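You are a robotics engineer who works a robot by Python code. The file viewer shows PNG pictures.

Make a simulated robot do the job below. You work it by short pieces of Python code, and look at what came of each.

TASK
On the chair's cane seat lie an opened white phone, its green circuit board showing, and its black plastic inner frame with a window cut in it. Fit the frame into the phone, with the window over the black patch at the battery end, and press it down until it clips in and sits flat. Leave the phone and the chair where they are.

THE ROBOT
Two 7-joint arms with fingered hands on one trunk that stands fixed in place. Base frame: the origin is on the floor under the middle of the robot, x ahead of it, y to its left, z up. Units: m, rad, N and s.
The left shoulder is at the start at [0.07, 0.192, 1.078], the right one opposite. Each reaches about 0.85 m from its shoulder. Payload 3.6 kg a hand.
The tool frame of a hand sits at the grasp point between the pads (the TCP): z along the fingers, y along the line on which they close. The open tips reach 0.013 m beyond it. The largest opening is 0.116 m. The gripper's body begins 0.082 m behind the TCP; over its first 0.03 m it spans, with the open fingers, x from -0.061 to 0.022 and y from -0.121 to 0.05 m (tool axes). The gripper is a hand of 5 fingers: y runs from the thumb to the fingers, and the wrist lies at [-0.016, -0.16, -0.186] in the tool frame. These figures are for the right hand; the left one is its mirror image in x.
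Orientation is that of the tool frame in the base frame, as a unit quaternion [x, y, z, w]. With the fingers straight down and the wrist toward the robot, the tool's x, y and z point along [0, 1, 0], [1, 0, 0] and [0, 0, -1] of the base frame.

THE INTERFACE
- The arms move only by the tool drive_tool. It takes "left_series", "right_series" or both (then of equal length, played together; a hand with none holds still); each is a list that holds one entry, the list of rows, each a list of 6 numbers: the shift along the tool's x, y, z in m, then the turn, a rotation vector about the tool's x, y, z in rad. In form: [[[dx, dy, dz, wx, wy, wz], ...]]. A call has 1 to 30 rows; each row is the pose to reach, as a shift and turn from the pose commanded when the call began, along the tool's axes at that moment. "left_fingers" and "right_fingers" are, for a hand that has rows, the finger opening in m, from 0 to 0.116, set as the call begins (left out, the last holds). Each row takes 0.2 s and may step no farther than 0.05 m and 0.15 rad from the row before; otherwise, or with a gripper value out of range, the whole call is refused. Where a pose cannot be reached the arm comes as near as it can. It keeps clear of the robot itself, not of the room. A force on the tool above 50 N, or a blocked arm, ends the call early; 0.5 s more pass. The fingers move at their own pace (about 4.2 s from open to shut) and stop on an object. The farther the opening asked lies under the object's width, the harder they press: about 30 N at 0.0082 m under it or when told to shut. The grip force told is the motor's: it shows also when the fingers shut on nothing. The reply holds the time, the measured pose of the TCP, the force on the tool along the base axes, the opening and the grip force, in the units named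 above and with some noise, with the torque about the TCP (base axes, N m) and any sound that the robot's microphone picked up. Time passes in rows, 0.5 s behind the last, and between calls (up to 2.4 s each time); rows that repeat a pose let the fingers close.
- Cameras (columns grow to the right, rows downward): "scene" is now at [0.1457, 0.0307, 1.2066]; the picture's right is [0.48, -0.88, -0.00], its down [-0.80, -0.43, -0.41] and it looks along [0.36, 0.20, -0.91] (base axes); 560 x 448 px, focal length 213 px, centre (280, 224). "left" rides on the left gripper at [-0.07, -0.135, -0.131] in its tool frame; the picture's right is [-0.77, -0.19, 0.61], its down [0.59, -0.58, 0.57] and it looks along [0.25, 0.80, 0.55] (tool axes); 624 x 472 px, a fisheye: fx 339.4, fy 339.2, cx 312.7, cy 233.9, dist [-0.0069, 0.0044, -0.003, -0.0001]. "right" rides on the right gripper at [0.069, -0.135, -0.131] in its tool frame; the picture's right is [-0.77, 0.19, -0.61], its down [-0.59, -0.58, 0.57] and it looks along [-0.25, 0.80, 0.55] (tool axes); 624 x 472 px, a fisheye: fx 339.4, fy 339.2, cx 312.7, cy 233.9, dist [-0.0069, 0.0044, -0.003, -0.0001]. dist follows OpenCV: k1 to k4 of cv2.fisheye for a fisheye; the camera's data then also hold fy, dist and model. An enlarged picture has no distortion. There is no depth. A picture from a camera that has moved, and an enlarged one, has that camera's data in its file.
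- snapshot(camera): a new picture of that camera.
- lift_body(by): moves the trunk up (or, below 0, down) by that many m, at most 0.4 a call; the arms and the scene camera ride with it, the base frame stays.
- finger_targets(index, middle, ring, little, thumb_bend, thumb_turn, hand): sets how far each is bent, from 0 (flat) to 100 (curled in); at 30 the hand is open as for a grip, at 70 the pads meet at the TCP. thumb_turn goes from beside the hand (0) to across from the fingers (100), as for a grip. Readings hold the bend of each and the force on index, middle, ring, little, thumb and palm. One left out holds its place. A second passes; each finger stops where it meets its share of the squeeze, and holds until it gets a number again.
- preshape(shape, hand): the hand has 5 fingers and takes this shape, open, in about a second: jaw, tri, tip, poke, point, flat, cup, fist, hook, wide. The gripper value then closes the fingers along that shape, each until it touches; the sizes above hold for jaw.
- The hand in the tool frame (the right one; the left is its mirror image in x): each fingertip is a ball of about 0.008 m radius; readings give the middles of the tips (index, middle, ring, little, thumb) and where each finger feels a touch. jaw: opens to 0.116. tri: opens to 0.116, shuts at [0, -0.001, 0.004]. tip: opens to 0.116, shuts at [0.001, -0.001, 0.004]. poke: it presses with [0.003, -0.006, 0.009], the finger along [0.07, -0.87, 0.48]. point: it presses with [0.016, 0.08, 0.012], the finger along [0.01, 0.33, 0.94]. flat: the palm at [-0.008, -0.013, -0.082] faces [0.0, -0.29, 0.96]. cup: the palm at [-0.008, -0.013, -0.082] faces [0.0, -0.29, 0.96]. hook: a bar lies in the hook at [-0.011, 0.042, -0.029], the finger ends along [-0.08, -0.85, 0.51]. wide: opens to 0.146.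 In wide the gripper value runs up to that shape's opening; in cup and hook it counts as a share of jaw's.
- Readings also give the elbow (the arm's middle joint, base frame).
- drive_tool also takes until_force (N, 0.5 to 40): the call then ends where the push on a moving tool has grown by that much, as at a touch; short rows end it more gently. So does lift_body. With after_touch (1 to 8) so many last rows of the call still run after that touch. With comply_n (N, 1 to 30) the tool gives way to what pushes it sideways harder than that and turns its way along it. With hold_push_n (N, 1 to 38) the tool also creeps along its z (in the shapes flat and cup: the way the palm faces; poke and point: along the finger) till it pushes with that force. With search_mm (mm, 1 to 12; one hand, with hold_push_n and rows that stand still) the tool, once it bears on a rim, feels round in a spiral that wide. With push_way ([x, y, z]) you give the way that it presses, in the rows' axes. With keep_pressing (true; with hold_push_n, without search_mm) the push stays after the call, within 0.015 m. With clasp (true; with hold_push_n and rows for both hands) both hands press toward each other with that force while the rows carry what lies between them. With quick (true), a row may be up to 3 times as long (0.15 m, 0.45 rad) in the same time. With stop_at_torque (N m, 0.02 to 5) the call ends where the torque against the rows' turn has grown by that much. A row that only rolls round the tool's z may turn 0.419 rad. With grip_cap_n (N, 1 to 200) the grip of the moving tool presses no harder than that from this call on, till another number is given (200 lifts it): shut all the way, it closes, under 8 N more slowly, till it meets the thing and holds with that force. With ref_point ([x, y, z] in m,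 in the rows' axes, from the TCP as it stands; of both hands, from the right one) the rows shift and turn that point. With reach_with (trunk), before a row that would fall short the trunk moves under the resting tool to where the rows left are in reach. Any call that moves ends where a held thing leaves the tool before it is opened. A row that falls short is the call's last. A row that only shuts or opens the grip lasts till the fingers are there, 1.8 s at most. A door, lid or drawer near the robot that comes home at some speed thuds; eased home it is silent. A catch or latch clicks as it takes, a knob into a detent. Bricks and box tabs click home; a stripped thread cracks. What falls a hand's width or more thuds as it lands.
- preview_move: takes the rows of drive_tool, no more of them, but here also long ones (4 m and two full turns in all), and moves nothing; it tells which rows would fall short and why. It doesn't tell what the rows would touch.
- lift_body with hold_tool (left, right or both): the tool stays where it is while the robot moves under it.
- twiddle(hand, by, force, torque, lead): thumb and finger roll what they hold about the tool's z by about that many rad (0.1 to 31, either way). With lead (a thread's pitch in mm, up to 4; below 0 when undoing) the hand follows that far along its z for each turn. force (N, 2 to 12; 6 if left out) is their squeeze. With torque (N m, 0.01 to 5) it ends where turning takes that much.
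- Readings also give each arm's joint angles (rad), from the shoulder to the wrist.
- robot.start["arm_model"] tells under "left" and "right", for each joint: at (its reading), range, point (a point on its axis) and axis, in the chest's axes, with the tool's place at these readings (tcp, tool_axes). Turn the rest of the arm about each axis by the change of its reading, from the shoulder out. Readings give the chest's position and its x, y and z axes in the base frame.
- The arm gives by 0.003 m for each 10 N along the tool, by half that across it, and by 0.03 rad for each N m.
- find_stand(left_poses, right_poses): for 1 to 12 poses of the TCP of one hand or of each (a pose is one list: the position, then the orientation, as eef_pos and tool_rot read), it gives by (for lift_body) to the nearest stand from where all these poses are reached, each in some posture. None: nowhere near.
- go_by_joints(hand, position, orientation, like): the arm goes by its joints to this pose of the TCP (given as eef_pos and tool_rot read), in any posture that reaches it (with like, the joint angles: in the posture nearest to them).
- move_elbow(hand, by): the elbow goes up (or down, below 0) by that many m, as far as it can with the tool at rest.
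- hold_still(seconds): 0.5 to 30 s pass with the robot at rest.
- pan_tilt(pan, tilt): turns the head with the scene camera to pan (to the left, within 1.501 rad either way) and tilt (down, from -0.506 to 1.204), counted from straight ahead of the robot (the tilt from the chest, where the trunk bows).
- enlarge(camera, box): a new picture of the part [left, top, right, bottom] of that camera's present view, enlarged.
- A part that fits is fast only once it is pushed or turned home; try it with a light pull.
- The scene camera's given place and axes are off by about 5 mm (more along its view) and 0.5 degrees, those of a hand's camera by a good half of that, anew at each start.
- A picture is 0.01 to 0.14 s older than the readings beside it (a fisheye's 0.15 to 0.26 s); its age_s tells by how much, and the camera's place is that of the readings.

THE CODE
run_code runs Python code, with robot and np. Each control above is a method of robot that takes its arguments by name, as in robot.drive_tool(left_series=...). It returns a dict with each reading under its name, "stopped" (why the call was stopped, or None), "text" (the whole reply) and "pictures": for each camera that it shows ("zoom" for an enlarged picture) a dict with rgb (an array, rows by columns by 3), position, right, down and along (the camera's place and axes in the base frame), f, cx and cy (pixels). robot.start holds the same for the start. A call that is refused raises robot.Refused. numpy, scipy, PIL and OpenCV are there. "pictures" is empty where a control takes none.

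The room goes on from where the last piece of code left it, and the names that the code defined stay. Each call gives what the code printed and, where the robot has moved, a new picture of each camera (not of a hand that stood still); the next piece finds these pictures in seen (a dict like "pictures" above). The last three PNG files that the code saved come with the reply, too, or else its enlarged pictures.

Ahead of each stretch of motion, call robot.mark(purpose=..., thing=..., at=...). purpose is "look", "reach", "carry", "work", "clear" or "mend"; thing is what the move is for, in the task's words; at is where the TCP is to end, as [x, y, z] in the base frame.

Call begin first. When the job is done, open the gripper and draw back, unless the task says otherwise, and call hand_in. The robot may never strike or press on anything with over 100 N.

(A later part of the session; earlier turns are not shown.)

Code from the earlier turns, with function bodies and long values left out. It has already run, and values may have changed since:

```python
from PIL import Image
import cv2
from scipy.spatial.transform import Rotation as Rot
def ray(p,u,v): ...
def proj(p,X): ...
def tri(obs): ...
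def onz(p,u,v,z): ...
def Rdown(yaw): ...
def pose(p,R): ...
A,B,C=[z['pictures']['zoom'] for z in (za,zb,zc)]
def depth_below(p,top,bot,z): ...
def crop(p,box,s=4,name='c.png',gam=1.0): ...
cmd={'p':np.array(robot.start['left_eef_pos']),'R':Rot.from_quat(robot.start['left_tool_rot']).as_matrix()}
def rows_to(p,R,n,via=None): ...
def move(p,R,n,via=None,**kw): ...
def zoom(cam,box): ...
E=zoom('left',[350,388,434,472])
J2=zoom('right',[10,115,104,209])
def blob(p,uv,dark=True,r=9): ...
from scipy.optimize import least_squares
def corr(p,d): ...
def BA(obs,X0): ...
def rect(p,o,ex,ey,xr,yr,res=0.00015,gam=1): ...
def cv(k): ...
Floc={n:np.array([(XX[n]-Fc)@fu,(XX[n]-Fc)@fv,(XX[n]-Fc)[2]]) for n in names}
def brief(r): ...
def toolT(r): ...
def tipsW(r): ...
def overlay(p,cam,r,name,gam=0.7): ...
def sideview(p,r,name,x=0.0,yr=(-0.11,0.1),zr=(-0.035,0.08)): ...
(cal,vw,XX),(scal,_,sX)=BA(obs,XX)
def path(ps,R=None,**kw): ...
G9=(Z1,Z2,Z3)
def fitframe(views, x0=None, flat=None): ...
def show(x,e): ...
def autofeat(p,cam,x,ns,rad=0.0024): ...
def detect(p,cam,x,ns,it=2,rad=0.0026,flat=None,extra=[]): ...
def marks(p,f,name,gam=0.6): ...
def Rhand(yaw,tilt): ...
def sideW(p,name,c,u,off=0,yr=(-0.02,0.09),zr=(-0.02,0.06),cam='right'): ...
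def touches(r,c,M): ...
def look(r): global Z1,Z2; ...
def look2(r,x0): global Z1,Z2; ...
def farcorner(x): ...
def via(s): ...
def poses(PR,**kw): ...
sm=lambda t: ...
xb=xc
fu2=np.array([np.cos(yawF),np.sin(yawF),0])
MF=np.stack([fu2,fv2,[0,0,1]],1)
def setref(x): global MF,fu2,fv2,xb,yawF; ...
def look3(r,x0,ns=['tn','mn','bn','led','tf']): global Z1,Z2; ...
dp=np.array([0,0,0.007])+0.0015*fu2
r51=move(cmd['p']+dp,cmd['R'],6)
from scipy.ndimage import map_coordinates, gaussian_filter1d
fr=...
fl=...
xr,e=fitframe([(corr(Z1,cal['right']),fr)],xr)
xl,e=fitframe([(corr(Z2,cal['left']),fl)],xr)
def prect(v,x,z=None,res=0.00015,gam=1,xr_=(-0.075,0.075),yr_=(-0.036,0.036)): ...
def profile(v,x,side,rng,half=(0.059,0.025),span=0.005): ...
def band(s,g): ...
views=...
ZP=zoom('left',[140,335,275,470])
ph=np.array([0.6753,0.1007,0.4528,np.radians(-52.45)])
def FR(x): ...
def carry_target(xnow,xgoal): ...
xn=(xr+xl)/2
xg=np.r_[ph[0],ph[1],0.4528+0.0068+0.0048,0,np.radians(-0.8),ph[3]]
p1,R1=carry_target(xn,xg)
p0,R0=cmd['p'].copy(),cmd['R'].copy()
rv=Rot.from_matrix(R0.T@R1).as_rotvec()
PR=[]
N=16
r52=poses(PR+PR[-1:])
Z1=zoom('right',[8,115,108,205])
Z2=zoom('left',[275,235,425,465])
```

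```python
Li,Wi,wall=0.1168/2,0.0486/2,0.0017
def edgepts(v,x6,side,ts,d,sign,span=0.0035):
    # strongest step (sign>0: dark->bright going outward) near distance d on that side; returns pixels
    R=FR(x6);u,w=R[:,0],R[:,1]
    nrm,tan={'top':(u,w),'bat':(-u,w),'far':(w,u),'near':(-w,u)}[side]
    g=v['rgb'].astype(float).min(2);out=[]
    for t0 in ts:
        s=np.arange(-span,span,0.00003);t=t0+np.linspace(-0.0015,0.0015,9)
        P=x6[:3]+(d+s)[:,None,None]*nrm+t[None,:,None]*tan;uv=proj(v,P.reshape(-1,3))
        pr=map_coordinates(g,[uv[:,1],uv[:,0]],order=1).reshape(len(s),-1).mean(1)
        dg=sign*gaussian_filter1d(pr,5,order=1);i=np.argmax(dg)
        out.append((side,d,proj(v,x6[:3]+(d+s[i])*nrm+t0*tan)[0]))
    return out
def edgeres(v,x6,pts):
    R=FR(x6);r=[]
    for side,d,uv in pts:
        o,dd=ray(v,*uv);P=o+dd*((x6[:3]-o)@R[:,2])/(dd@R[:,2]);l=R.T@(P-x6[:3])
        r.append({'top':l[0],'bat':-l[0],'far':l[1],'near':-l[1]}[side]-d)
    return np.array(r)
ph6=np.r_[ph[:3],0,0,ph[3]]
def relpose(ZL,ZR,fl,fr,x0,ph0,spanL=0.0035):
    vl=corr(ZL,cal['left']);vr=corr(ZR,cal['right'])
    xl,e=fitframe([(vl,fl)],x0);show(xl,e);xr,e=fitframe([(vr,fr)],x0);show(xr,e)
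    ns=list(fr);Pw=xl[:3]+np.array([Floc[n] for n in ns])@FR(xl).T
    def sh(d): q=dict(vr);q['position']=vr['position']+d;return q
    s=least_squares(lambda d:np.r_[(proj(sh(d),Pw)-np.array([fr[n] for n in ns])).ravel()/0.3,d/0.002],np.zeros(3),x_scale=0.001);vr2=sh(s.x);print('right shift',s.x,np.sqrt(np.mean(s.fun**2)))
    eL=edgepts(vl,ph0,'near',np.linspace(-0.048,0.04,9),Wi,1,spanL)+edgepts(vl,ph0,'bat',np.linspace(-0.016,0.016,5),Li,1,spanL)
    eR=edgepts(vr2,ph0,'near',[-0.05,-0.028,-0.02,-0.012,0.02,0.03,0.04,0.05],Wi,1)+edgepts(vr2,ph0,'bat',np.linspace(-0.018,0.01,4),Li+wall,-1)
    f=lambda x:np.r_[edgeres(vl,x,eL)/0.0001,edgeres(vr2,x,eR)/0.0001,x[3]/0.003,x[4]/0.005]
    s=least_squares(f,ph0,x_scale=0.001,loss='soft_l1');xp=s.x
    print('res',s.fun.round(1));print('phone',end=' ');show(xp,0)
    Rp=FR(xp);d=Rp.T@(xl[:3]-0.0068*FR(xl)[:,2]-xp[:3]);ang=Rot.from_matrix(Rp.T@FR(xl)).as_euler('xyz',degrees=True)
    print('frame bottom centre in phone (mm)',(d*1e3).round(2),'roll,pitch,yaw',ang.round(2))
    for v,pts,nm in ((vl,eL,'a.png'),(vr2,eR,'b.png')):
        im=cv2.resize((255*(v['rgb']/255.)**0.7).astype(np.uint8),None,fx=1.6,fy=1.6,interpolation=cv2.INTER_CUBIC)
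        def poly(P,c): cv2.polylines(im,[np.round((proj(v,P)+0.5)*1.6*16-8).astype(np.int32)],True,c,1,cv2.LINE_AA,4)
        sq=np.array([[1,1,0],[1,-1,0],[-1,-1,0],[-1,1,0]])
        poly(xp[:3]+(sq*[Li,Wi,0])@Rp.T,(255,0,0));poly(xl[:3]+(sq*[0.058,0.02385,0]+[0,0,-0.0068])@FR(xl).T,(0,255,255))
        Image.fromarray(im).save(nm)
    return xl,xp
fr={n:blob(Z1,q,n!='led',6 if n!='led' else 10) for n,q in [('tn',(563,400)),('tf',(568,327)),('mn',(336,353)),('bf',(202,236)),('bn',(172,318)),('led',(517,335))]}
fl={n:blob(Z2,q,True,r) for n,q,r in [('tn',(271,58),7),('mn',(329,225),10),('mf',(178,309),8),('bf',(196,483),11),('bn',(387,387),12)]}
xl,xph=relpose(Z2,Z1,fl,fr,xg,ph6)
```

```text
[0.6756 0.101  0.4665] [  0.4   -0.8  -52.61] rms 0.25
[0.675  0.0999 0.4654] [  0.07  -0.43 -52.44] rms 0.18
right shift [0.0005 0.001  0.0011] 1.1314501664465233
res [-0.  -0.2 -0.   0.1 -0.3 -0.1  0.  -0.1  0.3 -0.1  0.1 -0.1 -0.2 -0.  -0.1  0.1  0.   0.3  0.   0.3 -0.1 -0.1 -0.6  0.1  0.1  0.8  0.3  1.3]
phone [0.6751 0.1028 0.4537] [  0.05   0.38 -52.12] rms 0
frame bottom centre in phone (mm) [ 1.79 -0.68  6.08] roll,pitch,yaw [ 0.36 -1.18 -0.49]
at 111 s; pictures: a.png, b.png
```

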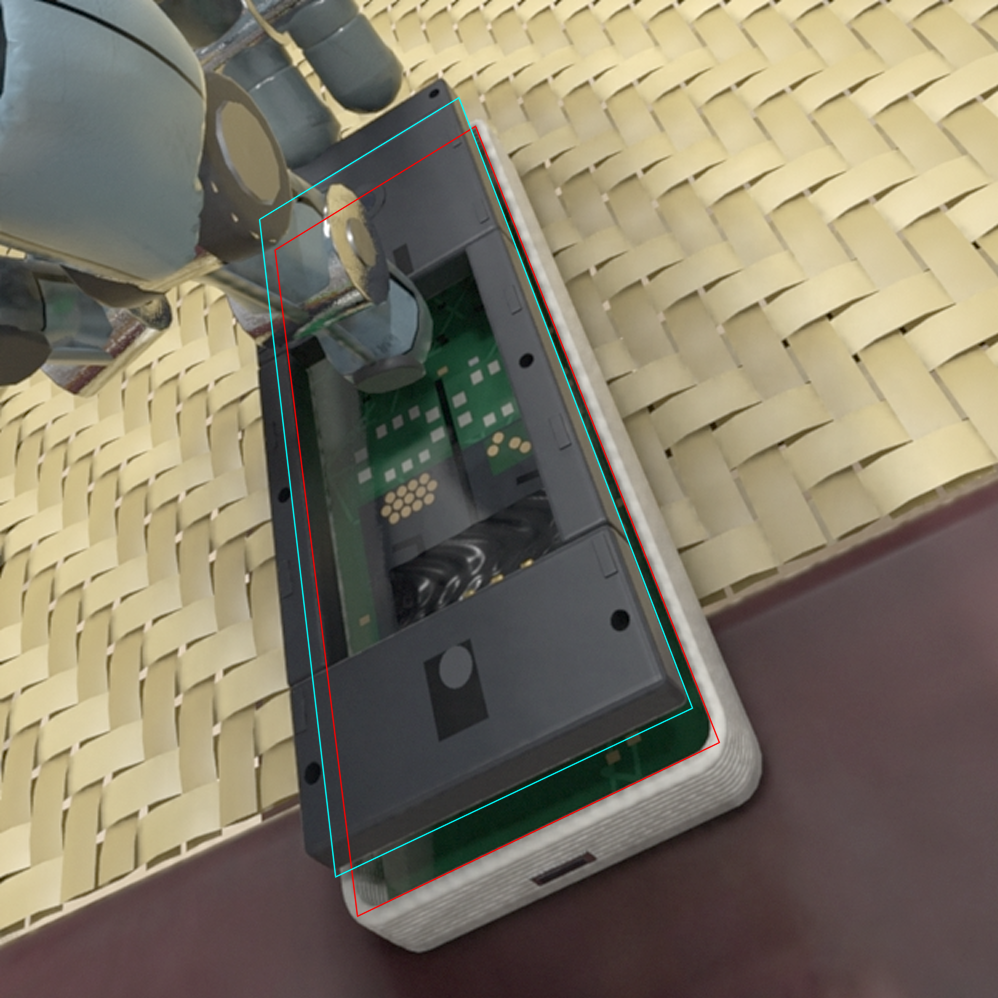

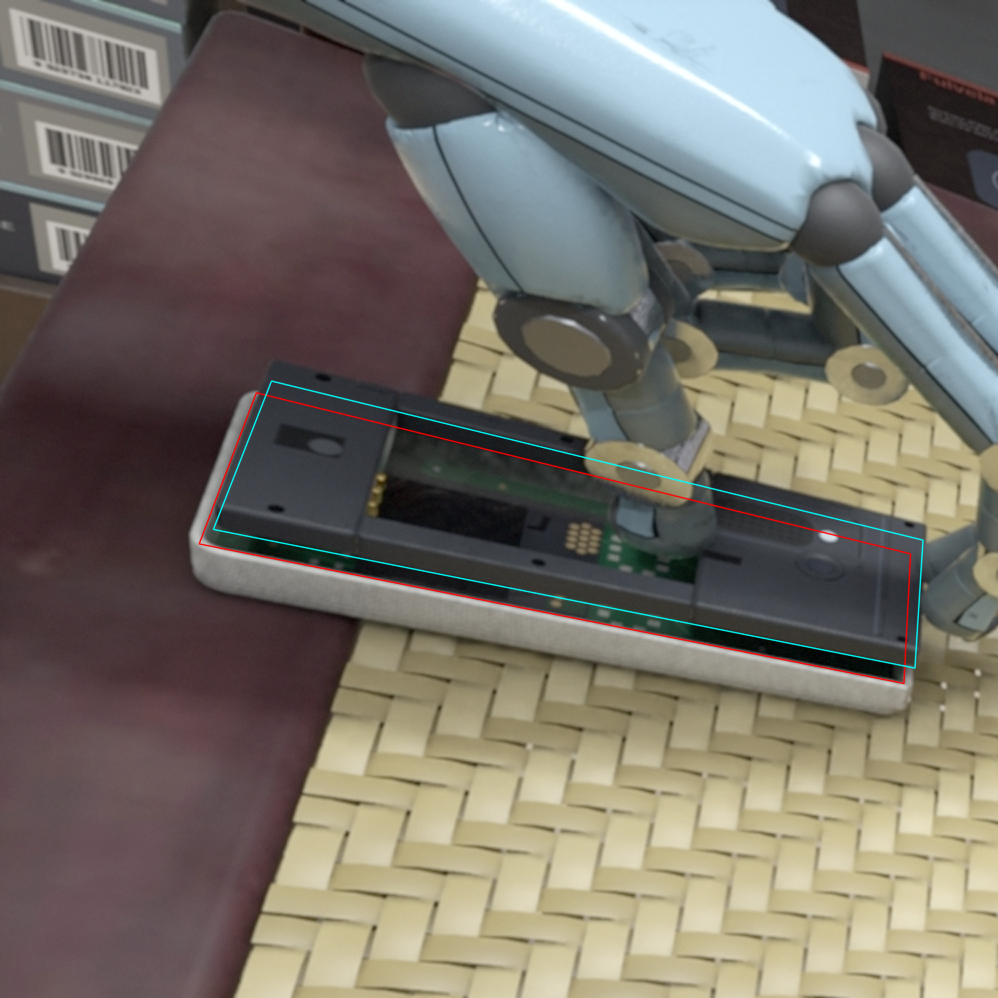

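```python
def goal(xp,du,dv,h,pitch):
    Rp=FR(xp);R=Rp@Rot.from_euler('y',pitch,degrees=True).as_matrix()
    return np.r_[xp[:3]+Rp@np.array([du,dv,h])+0.0068*R[:,2],Rot.from_matrix(R).as_euler('xyz')]
def remeasure(r,xg,rprev,xlprev):
    global Z1,Z2,fl,fr
    Z1=zoom('right',[8,115,108,205]);Z2=zoom('left',[275,235,425,465])
    fl={n:blob(Z2,fl[n],True,rr) for n,rr in [('tn',7),('mn',10),('mf',8),('bf',11),('bn',12)]}
    x,e=fitframe([(corr(Z2,cal['left']),fl)],xg)
    x2=x.copy();x2[:3]-=[0.0005,0.001,0.0011]
    x2,e,fr=detect(Z1,'right',x2,['tn','tf','mn','bf','bn','led'],it=3,rad=0.0018)
    return relpose(Z2,Z1,fl,fr,x,xph)
xg=goal(xph,0,0,0.0012,-0.7);p1,R1=carry_target(xl,xg)
r53=move(p1,R1,5);brief(r53)
xl,xph=remeasure(r53,xg,r52,xl)
```

```text
time_s: 112.3
left_eef_pos: [0.6886, 0.0843, 0.4679]
left_tool_rot: [0.944, 0.32, -0.025, 0.071]
left_force: [-0.4, -0.4, 0.0]
left_wrist_torque: [0.02, -0.03, -0.05]
left_width: 0.0423
left_gripper_force: 3.9
left_shape: fingers
left_bend: [46.0, 47.0, 95.0, 96.0, 61.0, 100.0]
left_finger forces: [0.0, 4.1, 0.0, 0.0, 4.2, 0.0]
left_fingertips: [[-0.0088, 0.0411, 0.0085], [0.009, 0.0399, 0.0095], [0.0257, -0.0272, -0.0505], [0.0375, -0.0297, -0.0597], [0.001, -0.0146, 0.0052]]
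left_touch: [-, [0.0094, 0.0338, 0.011], -, -, [0.0006, -0.0091, 0.0066]]
left_joint angles: [0.904, 0.606, -0.489, 1.073, 1.609, -0.73, -1.018]
left_elbow: [0.3317, 0.3137, 0.7124]
left joints allow a turn about the tool's z of: [0.349, -0.175]
chest position: [0.1147, 0.0006, 0.9354]
[0.6747 0.1031 0.4606] [  0.35  -0.79 -52.16] rms 0.27
[0.6739 0.1024 0.4608] [ -0.    -0.37 -51.92] rms 0.19
right shift [ 0.0008  0.0006 -0.0002] 1.1800390246136674
res [ 0.7  0.5  0.6  0.   0.1 -0.1 -0.1 -0.3 -0.2  2.9  3.1 -2.4  3.3 -2.5 -0.8 -0.3 -0.5 -0.1  0.  -0.2  0.2  0.4 -1.3 -1.  -0.1  0.8  0.1  0.4]
phone [0.6753 0.1025 0.4522] [  0.02   0.12 -52.31] rms 0
frame bottom centre in phone (mm) [-0.77 -0.06  1.59] roll,pitch,yaw [ 0.33 -0.91  0.15]
at 112 s; pictures: scene, left, a.png, b.png
```

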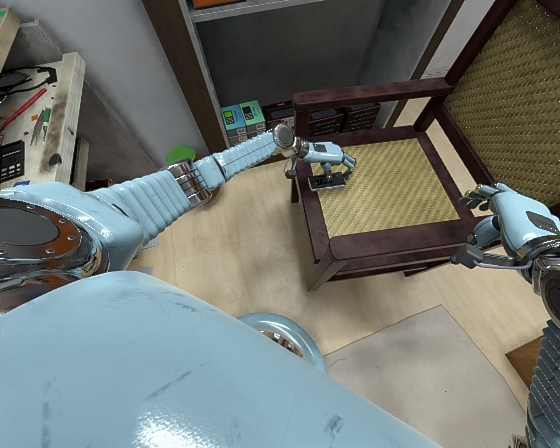

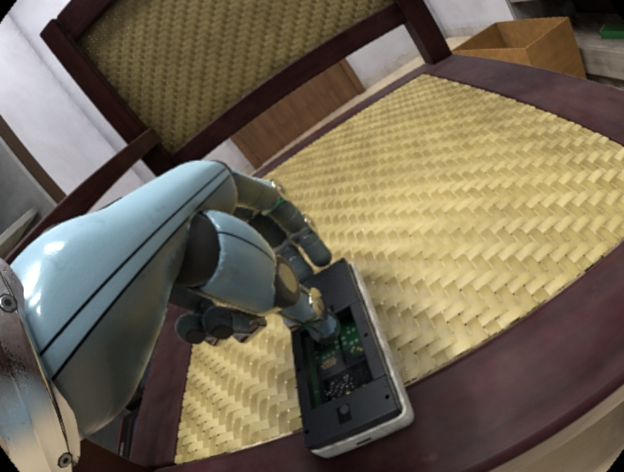

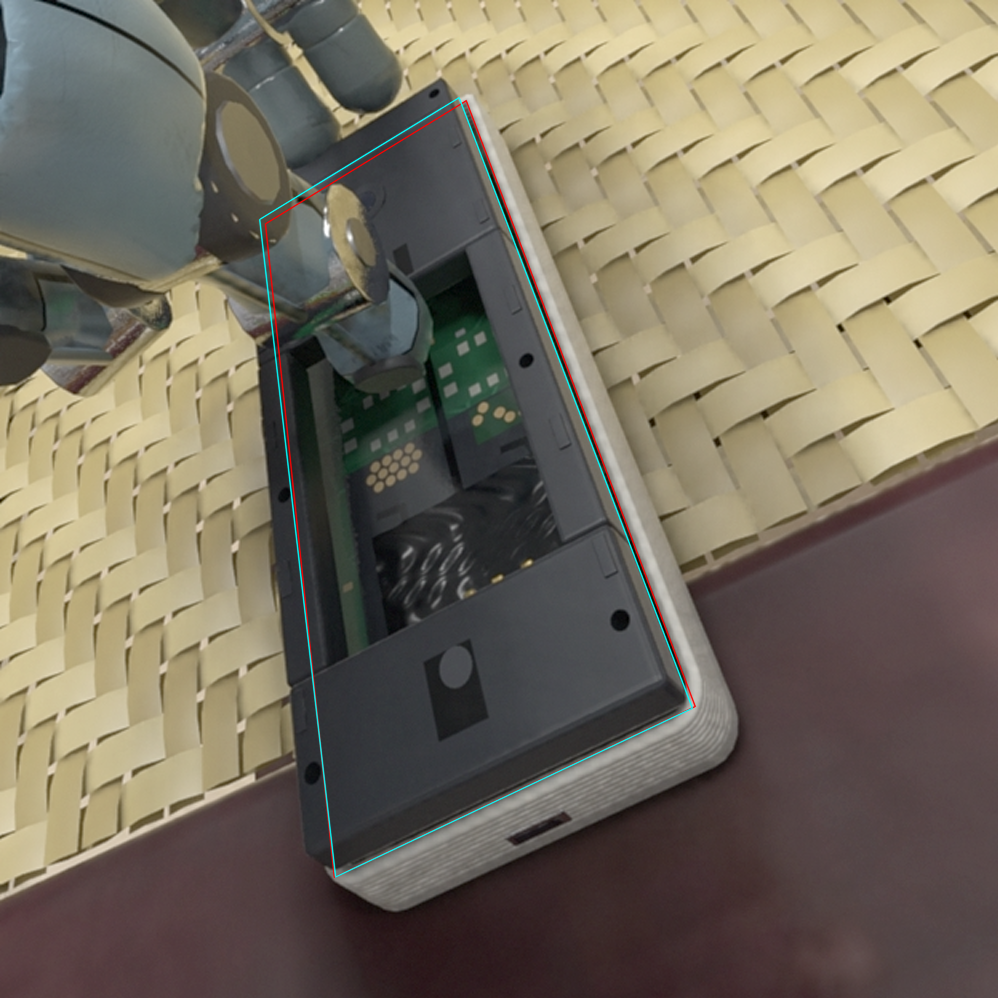

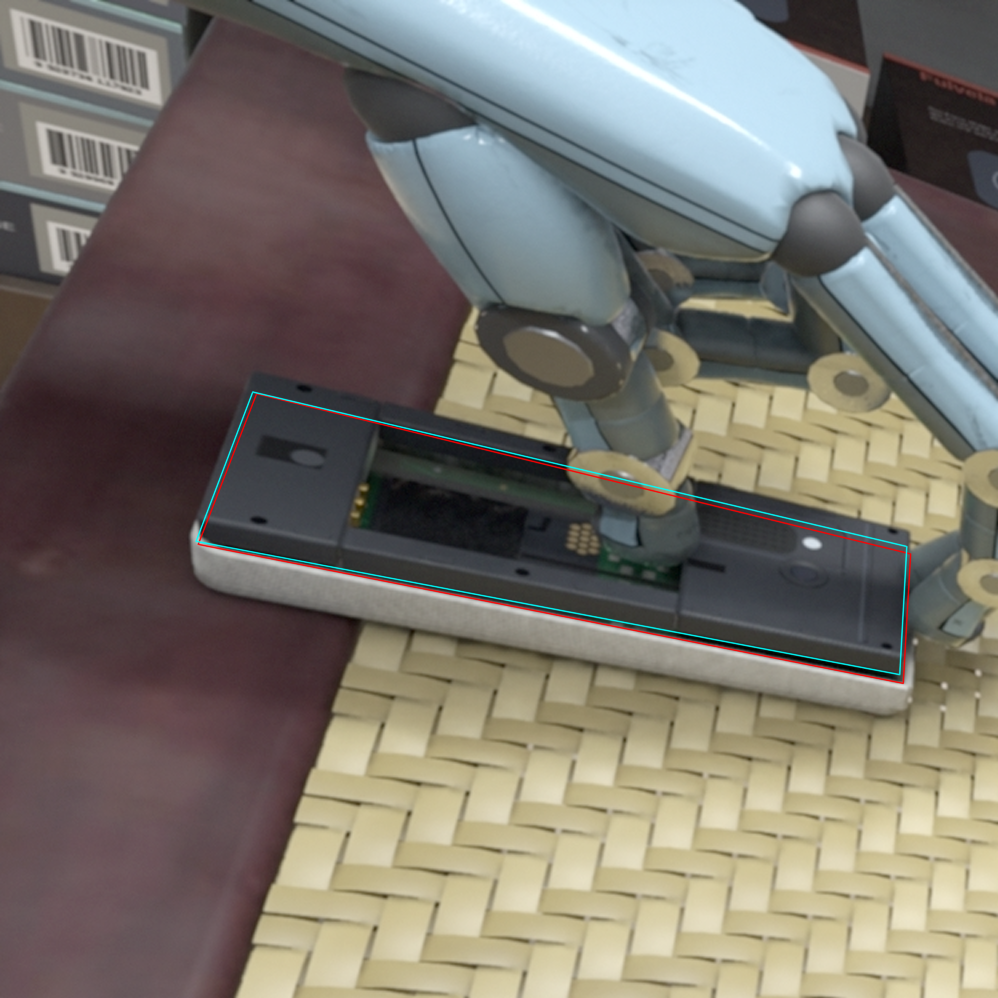

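```python
pu=FR(xph)[:,0];pu[2]=0;pv=np.cross([0,0,1],pu)
p0=cmd['p'].copy();d=0.0007*pu+0.00005*pv
ps=[p0+0.6*d,p0+d+[0,0,-0.0002]]+[p0+d+[0,0,-z] for z in np.arange(0.0007,0.0054,0.0005)]
robot.mark(purpose='carry',thing='black plastic inner frame',at=[float(a) for a in ps[-1]])
r54=path(ps,until_force=2.0);brief(r54)
Z1=zoom('right',[8,115,108,205]);Z2=zoom('left',[275,235,425,465])
for n,z in (('a.png',Z1),('b.png',Z2)): marks(z,{},n,0.7)
```

```text
time_s: 115.1
left_eef_pos: [0.6892, 0.083, 0.4632]
left_tool_rot: [0.945, 0.32, -0.026, 0.068]
left_force: [0.9, -0.4, 0.4]
left_wrist_torque: [-0.01, -0.02, -0.01]
left_width: 0.0423
left_gripper_force: 4.6
left_shape: fingers
left_bend: [46.0, 47.0, 95.0, 96.0, 61.0, 100.0]
left_finger forces: [0.1, 4.5, 0.0, 0.0, 4.0, 0.0]
left_fingertips: [[-0.0088, 0.0411, 0.0085], [0.009, 0.0399, 0.0095], [0.0257, -0.0272, -0.0505], [0.0375, -0.0297, -0.0597], [0.001, -0.0146, 0.0052]]
left_touch: [-, [0.009, 0.0341, 0.0112], -, -, [0.0014, -0.0088, 0.0067]]
left_joint angles: [0.906, 0.595, -0.489, 1.054, 1.611, -0.73, -1.031]
left_elbow: [0.3299, 0.3119, 0.7109]
left joints allow a turn about the tool's z of: [0.349, -0.175]
chest position: [0.1146, 0.0006, 0.9354]
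at 115 s; pictures: scene, left, a.png, b.png
```

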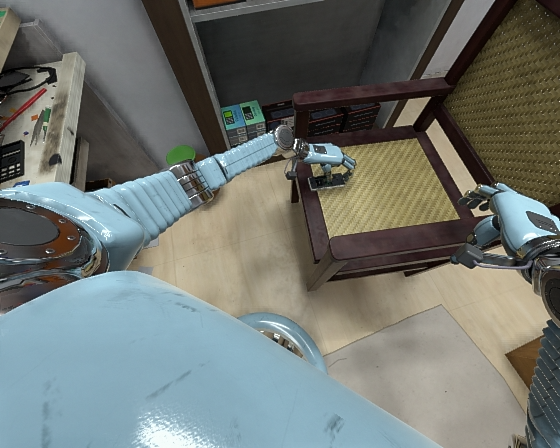

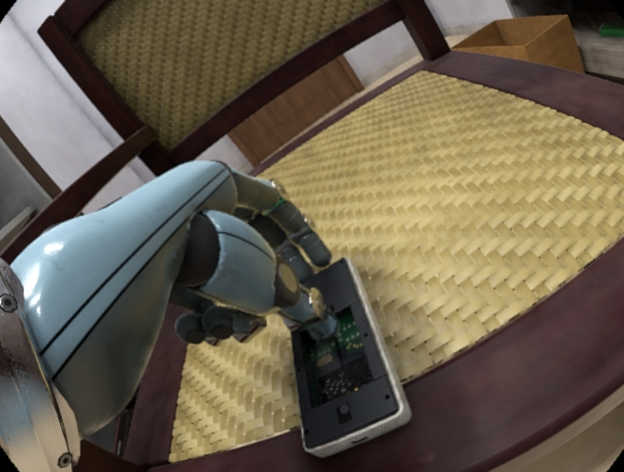

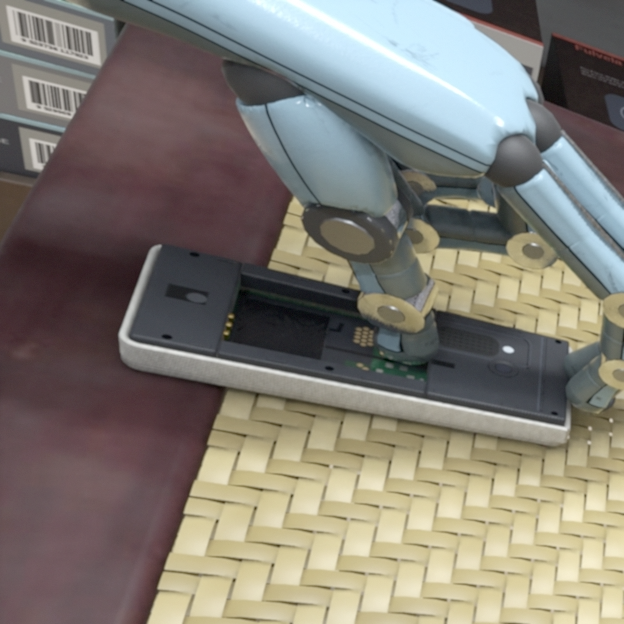

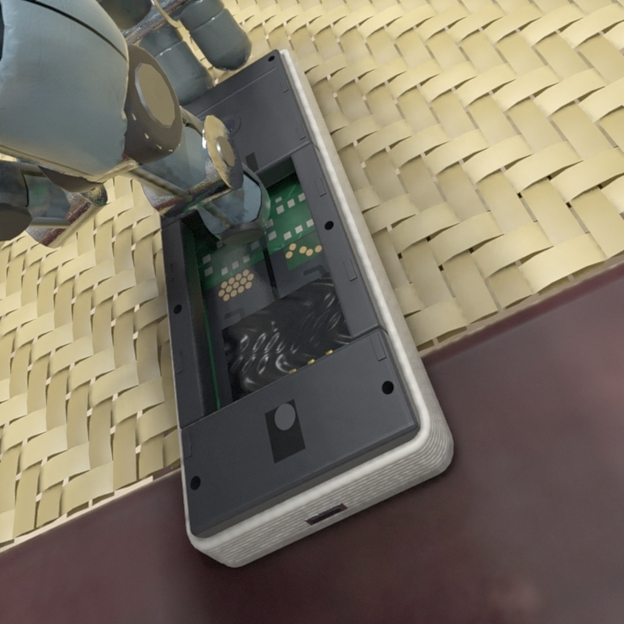

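```python
robot.mark(purpose='clear',thing='black plastic inner frame',at=[0.689,0.083,0.475])
r=robot.finger_targets(index=40,middle=40,hand='left')
print(r['stopped'],r['left_finger forces'],r['left_mean force'],r['left_fingertips'],[l for l in r['text'].split('\n') if 'sound' in l or 'hear' in l])
Za=zoom('right',[8,115,108,205]);marks(Za,{},'c.png',0.7)
r55=move(cmd['p']+[0,0,0.012]-0.002*pu,cmd['R'],4,via=(lambda p0:lambda s:p0+np.array([0,0,0.012])*s-0.002*pu*(1-(1-s)**4))(cmd['p'].copy()))
brief(r55)
Z1=zoom('right',[8,115,108,205]);Z2=zoom('left',[275,235,445,470])
for n,z in (('a.png',Z1),('b.png',Z2)): marks(z,{},n,0.7)
```

```text
None [0.0, 0.1, 0.1, 0.0, 0.1, 0.0] [-0.14, 0.04, 0.3] [[-0.009, 0.0503, 0.0035], [0.0105, 0.052, 0.0054], [0.0257, -0.0272, -0.0505], [0.0375, -0.0297, -0.0597], [0.001, -0.0146, 0.0052]] []
time_s: 117.5
left_eef_pos: [0.6883, 0.0855, 0.474]
left_tool_rot: [0.945, 0.32, -0.026, 0.068]
left_force: [1.1, 0.5, -1.6]
left_wrist_torque: [-0.01, -0.01, -0.02]
left_width: 0.0525
left_gripper_force: 0.1
left_shape: fingers
left_bend: [40.0, 40.0, 95.0, 96.0, 61.0, 100.0]
left_finger forces: [0.1, 0.0, 0.0, 0.1, 0.0, 0.1]
left_fingertips: [[-0.009, 0.0503, 0.0035], [0.0096, 0.0518, 0.0047], [0.0257, -0.0272, -0.0505], [0.0375, -0.0297, -0.0597], [0.001, -0.0146, 0.0052]]
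left_joint angles: [0.901, 0.623, -0.494, 1.108, 1.59, -0.733, -0.974]
left_elbow: [0.3334, 0.322, 0.7141]
left joints allow a turn about the tool's z of: [0.349, -0.175]
chest position: [0.1146, 0.0006, 0.9354]
at 118 s; pictures: scene, left, c.png, a.png, b.png
```

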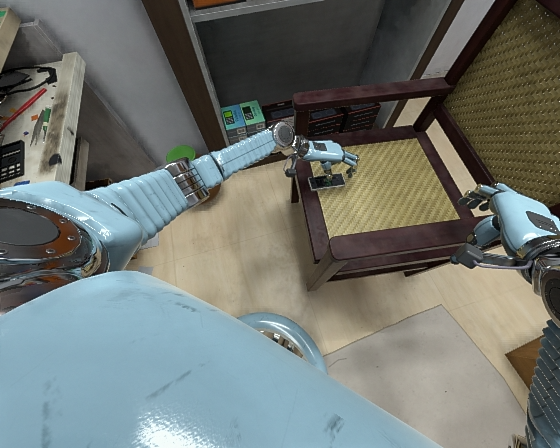

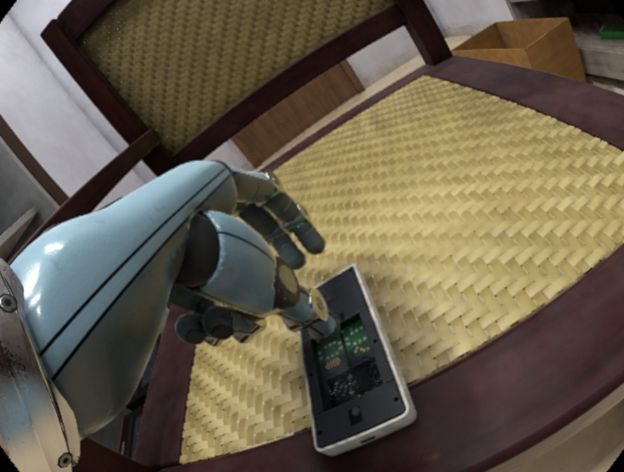

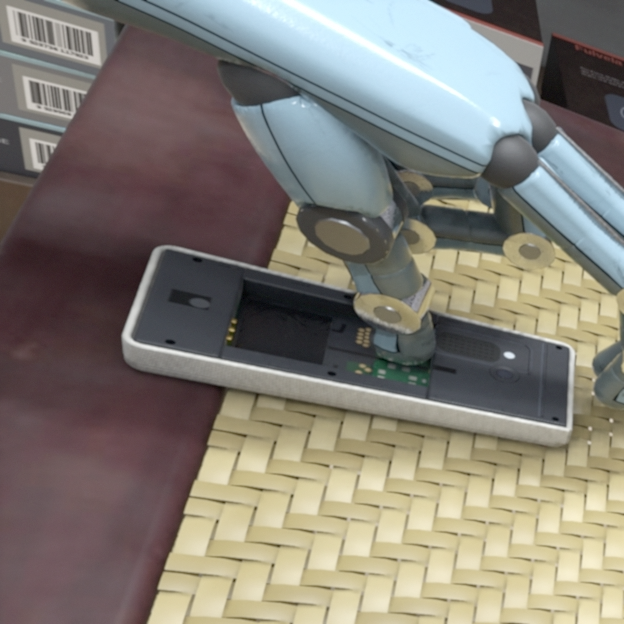

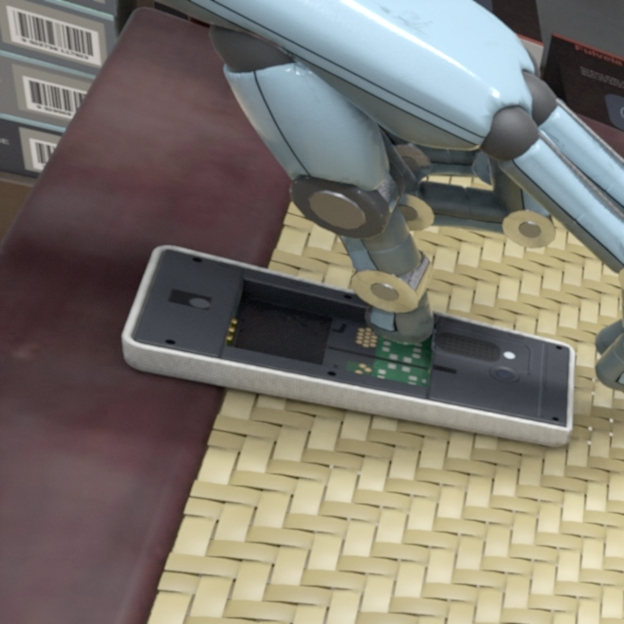

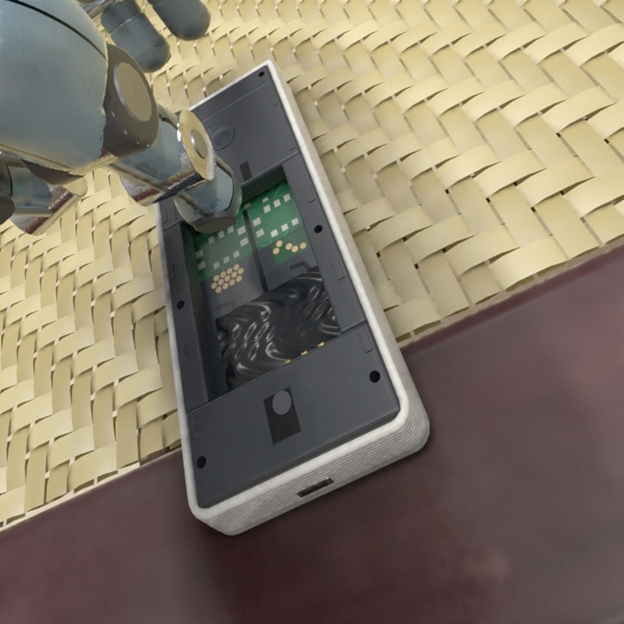

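```python
fr={n:blob(Z1,q,n!='led',5 if n!='led' else 10) for n,q in [('tn',(555,419)),('tf',(560,347)),('mn',(332,373)),('bf',(196,259)),('bn',(170,342)),('led',(510,355))]}
fl={n:blob(Z2,q,True,r) for n,q,r in [('tn',(260,74),5),('mn',(318,229),8),('mf',(181,304),7),('bf',(201,462),9),('bn',(374,377),9)]}
xl,xph=relpose(Z2,Z1,fl,fr,xl,xph)
BEF=(Z1,Z2,dict(fr),dict(fl),xl.copy(),xph.copy())
pu=FR(xph)[:,0];pu[2]=0;pv=np.cross([0,0,1],pu)
Rp_=Rot.from_rotvec(-np.radians(2.5)*pu).as_matrix()@Rhand(xph[5],0)
p1=xl[:3]-0.001*pu;p1[2]=xl[2]+0.0135+0.006
robot.mark(purpose='reach',thing='black plastic inner frame',at=[float(a) for a in p1])
p0=cmd['p'].copy()
r56=move(p1,Rp_,10,via=lambda s:p0+(p1-p0)*s+np.array([0,0,0.006])*np.sin(np.pi*s**0.6),left_fingers=0.068,grip_cap_n=200)
brief(r56)
MP=np.stack([pu,pv,[0,0,1]],1);print((tipsW(r56)-xl[:3])@MP)
Z1=zoom('right',[8,115,108,205]);overlay(Z1,'right',r56,'c.png')
```

```text
[0.6757 0.0994 0.4549] [  0.22   0.08 -51.97] rms 0.24
[0.6747 0.101  0.4533] [ -0.15   0.6  -51.8 ] rms 0.14
right shift [ 0.0011 -0.0016  0.0016] 1.455544037491518
res [ 1.7  1.6  1.1  0.7  0.2  0.1 -0.  -0.5 -0.6  1.7 50.  49.8 -0.1 -0.3 -2.2 -1.9 -1.  -0.8 -0.4 -0.   0.6  0.9 -2.2 -1.6 -0.7 -0.2 -1.  -0.1]
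phone [0.6757 0.0996 0.4541] [ -0.18  -0.02 -52.26] rms 0
frame bottom centre in phone (mm) [ 0.14 -0.08 -6.  ] roll,pitch,yaw [0.4  0.1  0.29]
time_s: 119.9
left_eef_pos: [0.6763, 0.1021, 0.4727]
left_tool_rot: [0.946, 0.324, -0.021, 0.01]
left_force: [0.1, 0.3, 0.2]
left_wrist_torque: [0.03, 0.01, 0.0]
left_width: 0.0692
left_gripper_force: 0.1
left_shape: tri
left_bend: [47.0, 46.0, 95.0, 96.0, 46.0, 100.0]
left_finger forces: [0.1, 0.0, 0.0, 0.0, 0.0, 0.1]
left_fingertips: [[-0.0094, 0.0421, 0.0037], [0.0101, 0.0428, 0.0055], [0.0257, -0.0272, -0.0505], [0.0375, -0.0297, -0.0597], [-0.0005, -0.0419, 0.0049]]
left_joint angles: [0.897, 0.7, -0.567, 1.229, 1.433, -0.737, -0.766]
left_elbow: [0.3296, 0.3414, 0.7221]
left joints allow a turn about the tool's z of: [0.524, 0.0]
chest position: [0.1146, 0.0007, 0.9354]
[[ 0.0404 -0.0074  0.0148]
 [ 0.0411  0.012   0.0121]
 [-0.0292  0.0301  0.0669]
 [-0.0318  0.0423  0.0756]
 [-0.0436  0.0013  0.0127]]
at 120 s; pictures: scene, left, a.png, b.png, c.png
```

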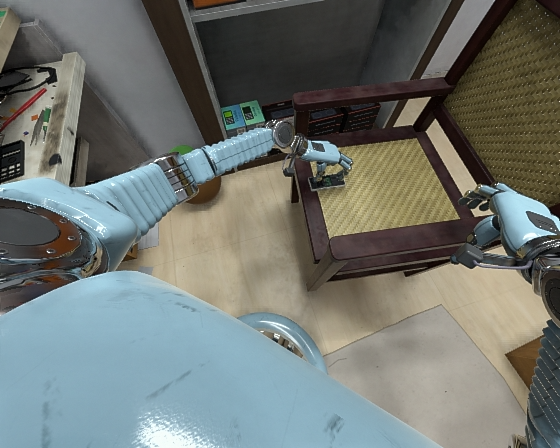

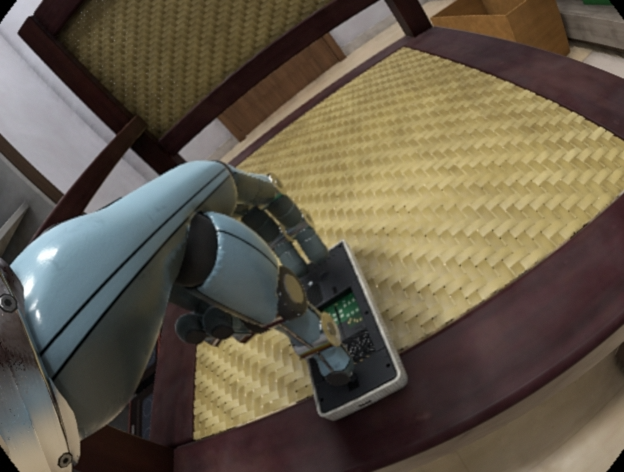

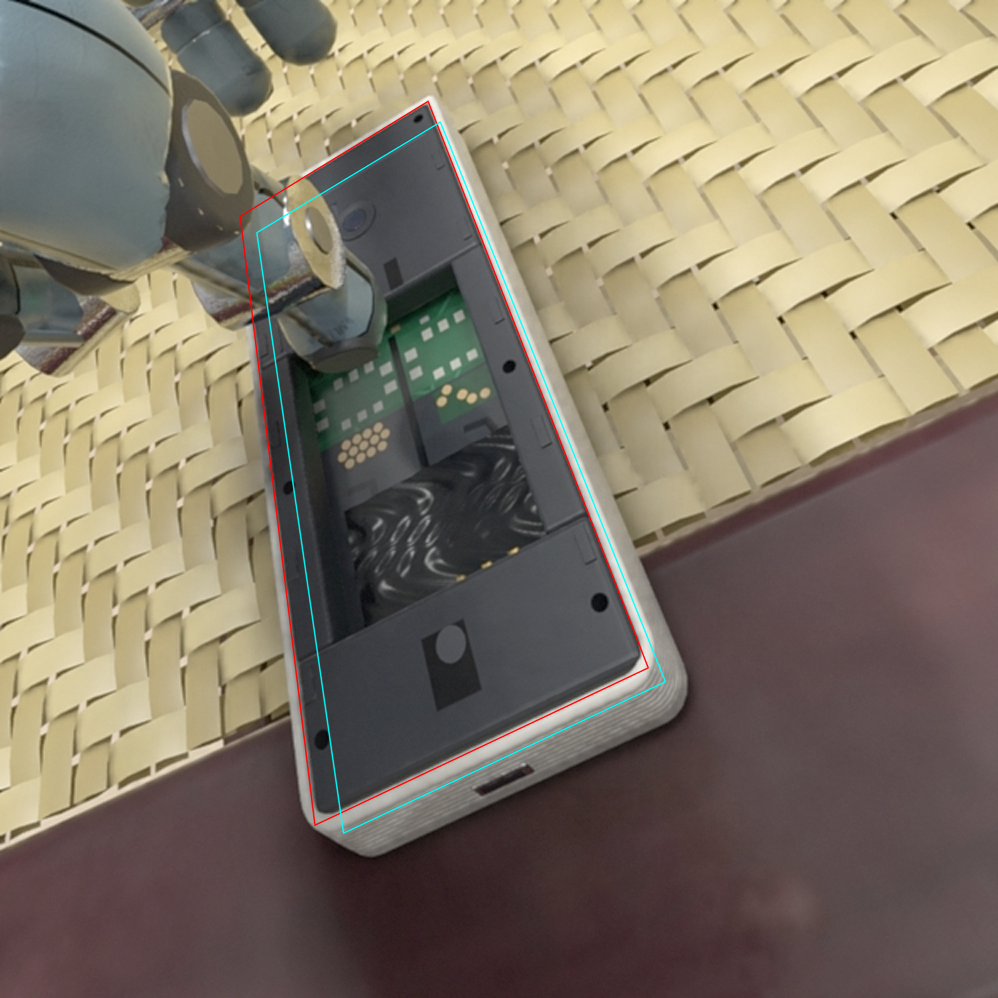

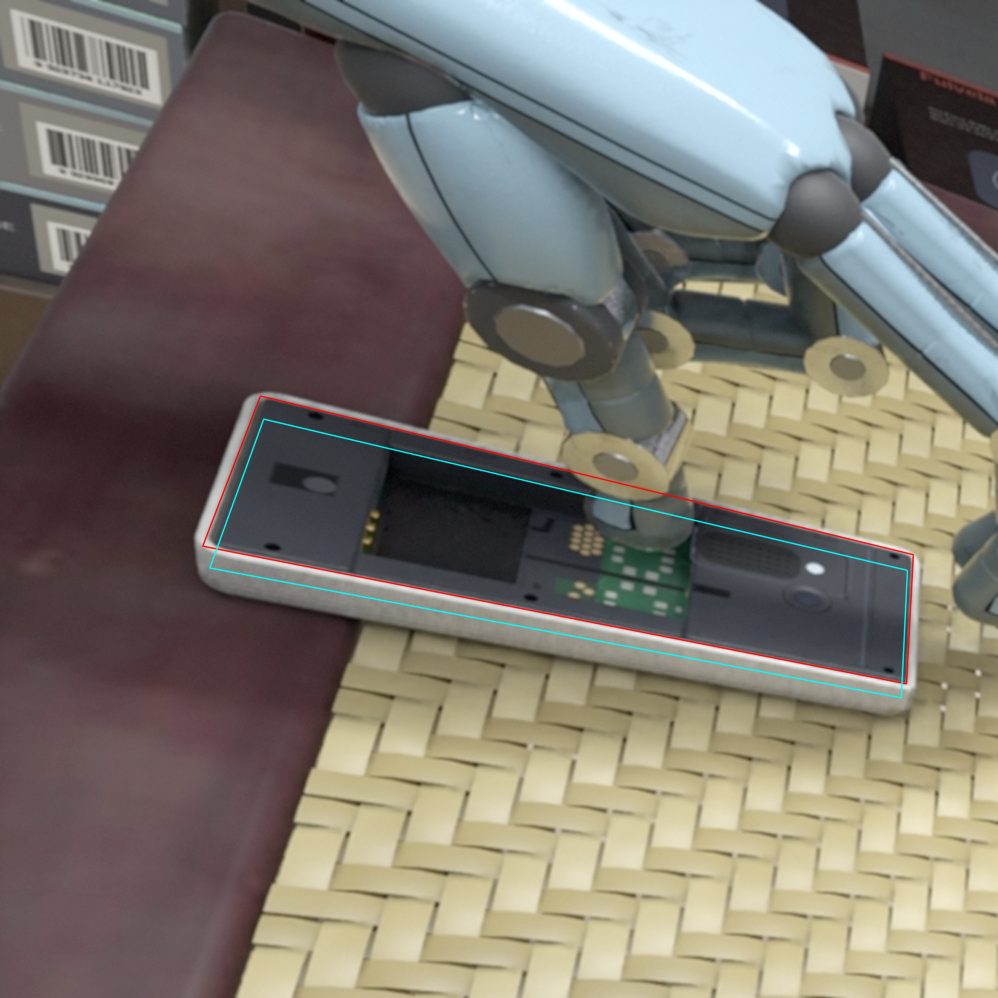

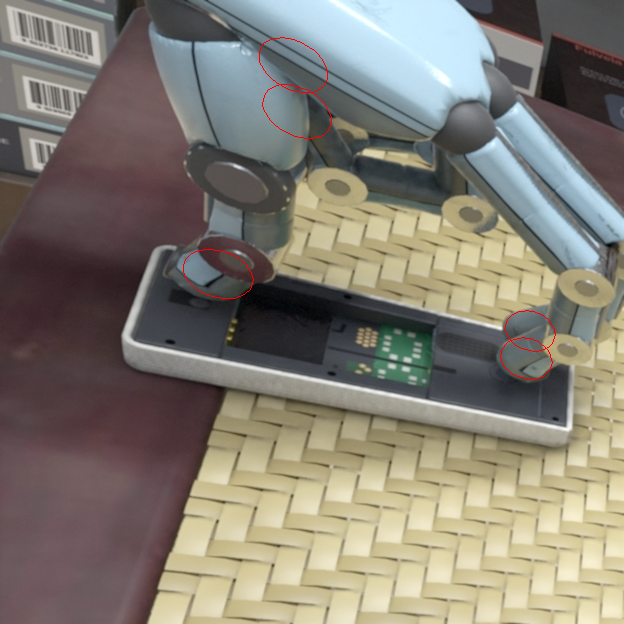

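```python
R1=Rot.from_rotvec(-np.radians(0.5)*pu).as_matrix()@Rhand(xph[5],0)
p0=cmd['p'].copy();d=0.001*pu-0.001*pv
ps=[p0+0.5*d+[0,0,-0.001],p0+d+[0,0,-0.0025]]+[p0+d+[0,0,-z] for z in np.arange(0.0035,0.0185,0.0007)]
robot.mark(purpose='work',thing='black plastic inner frame',at=[float(a) for a in p0+d+[0,0,-0.007]])
r57=path(ps,R=R1,until_force=20);brief(r57);touches(r57,xl[:3],MP)
Z1=zoom('right',[8,115,108,205]);marks(Z1,{},'a.png',0.7)
Z2=zoom('left',[280,215,425,440]);marks(Z2,{},'b.png',0.7)
```

```text
time_s: 125.1
left_eef_pos: [0.6781, 0.0991, 0.4633]
left_tool_rot: [0.946, 0.325, -0.002, 0.007]
left_force: [-3.2, 2.8, 14.9]
left_wrist_torque: [-0.07, 0.02, 0.04]
left_width: 0.0669
left_gripper_force: 0.0
left_shape: tri
left_bend: [47.0, 47.0, 95.0, 96.0, 47.0, 100.0]
left_finger forces: [4.5, 4.2, 0.0, 0.0, 6.5, 0.1]
left_fingertips: [[-0.0104, 0.0414, 0.0043], [0.0097, 0.0403, 0.0053], [0.0257, -0.0272, -0.0505], [0.0375, -0.0297, -0.0597], [-0.0004, -0.0434, 0.0042]]
left_touch: [[-0.0134, 0.0417, 0.0136], [0.0129, 0.0395, 0.0132], -, -, [0.0005, -0.0423, 0.0109]]
left_joint angles: [0.897, 0.693, -0.602, 1.216, 1.421, -0.677, -0.78]
left_elbow: [0.3268, 0.3392, 0.7185]
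left joints allow a turn about the tool's z of: [0.524, 0.0]
chest position: [0.1142, 0.0005, 0.9364]
heard: snap
 touch 0 [ 0.0436 -0.0117 -0.0046]
 touch 1 [ 0.0414  0.0146 -0.0044]
 touch 4 [-0.0404  0.002  -0.003 ]
at 125 s; pictures: scene, left, a.png, b.png
```

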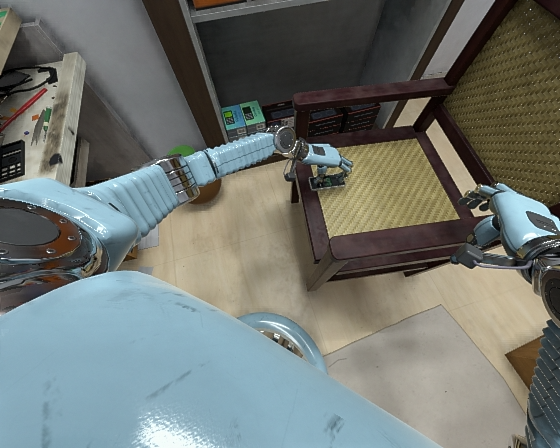

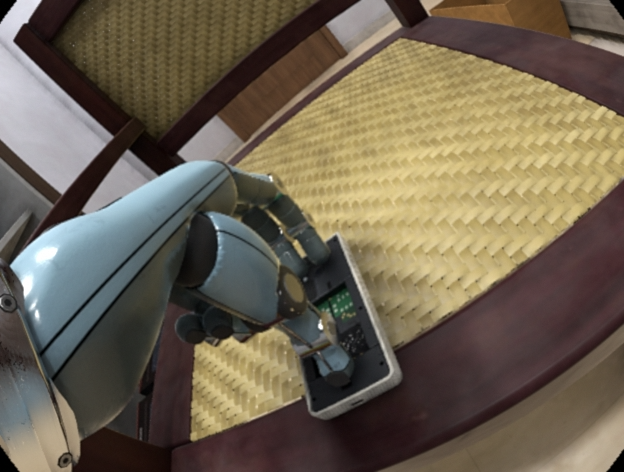

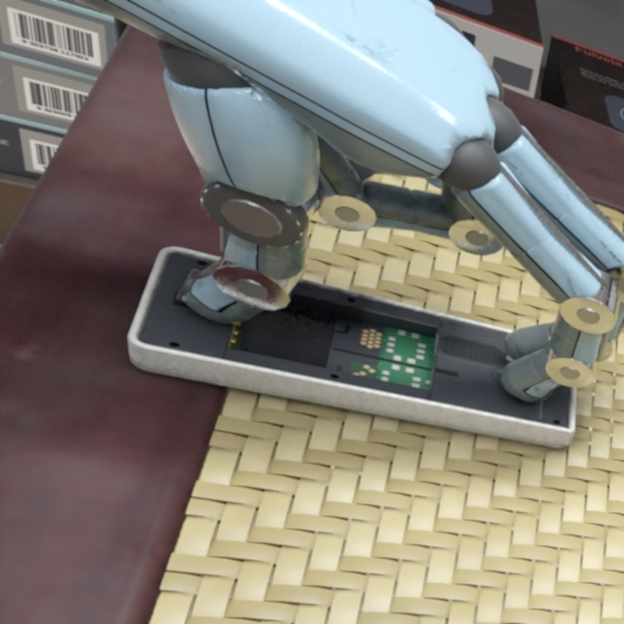

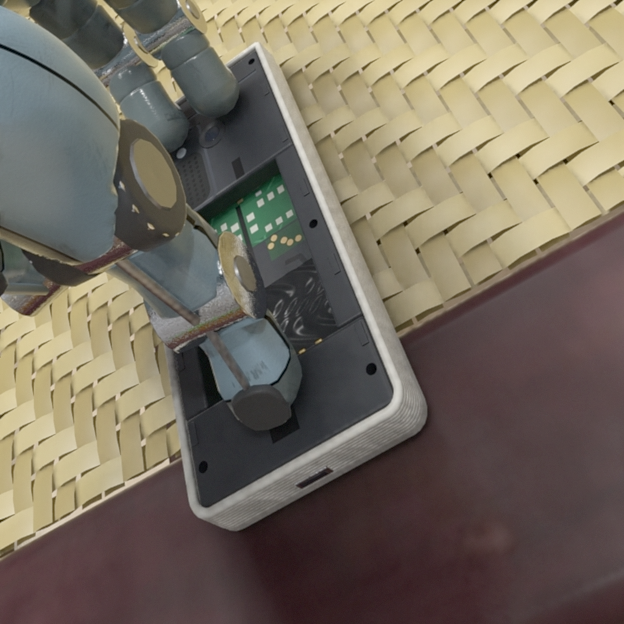

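```python
fr={n:blob(Z1,q,n!='led',4) for n,q in [('tn',(557,422)),('mf',(351,300)),('mn',(335,376)),('bn',(174,344))]}
fl={n:blob(Z2,q,True,r) for n,q,r in [('tn',(251,62),5),('mn',(313,223),8),('bf',(203,467),9),('bn',(371,369),9)]}
xl2,xph2=relpose(Z2,Z1,fl,fr,xl,xph-np.array([0,0,0.002,0,0,0]))
```

```text
[0.6755 0.0997 0.4526] [  0.36   0.24 -52.36] rms 0.28
[0.6757 0.1001 0.4517] [ -0.11   0.7  -52.17] rms 0.15
right shift [-0.0002 -0.0004  0.0008] 0.9936027060618761
res [ 0.4  0.3  0.2  0.1  0.3  0.2 -0.3 -0.1 -0.2  0.3  0.3  0.3 -0.  -0.1 -0.7 -0.5 -0.2 -0.4  0.3  0.5 -0.3  0.2 -1.1 -0.7  0.1  0.5 -0.1  1. ]
phone [0.6757 0.0995 0.4531] [ -0.02   0.28 -52.38] rms 0
frame bottom centre in phone (mm) [-0.28  0.06 -7.38] roll,pitch,yaw [ 0.38 -0.04  0.02]
at 125 s; pictures: a.png, b.png
```

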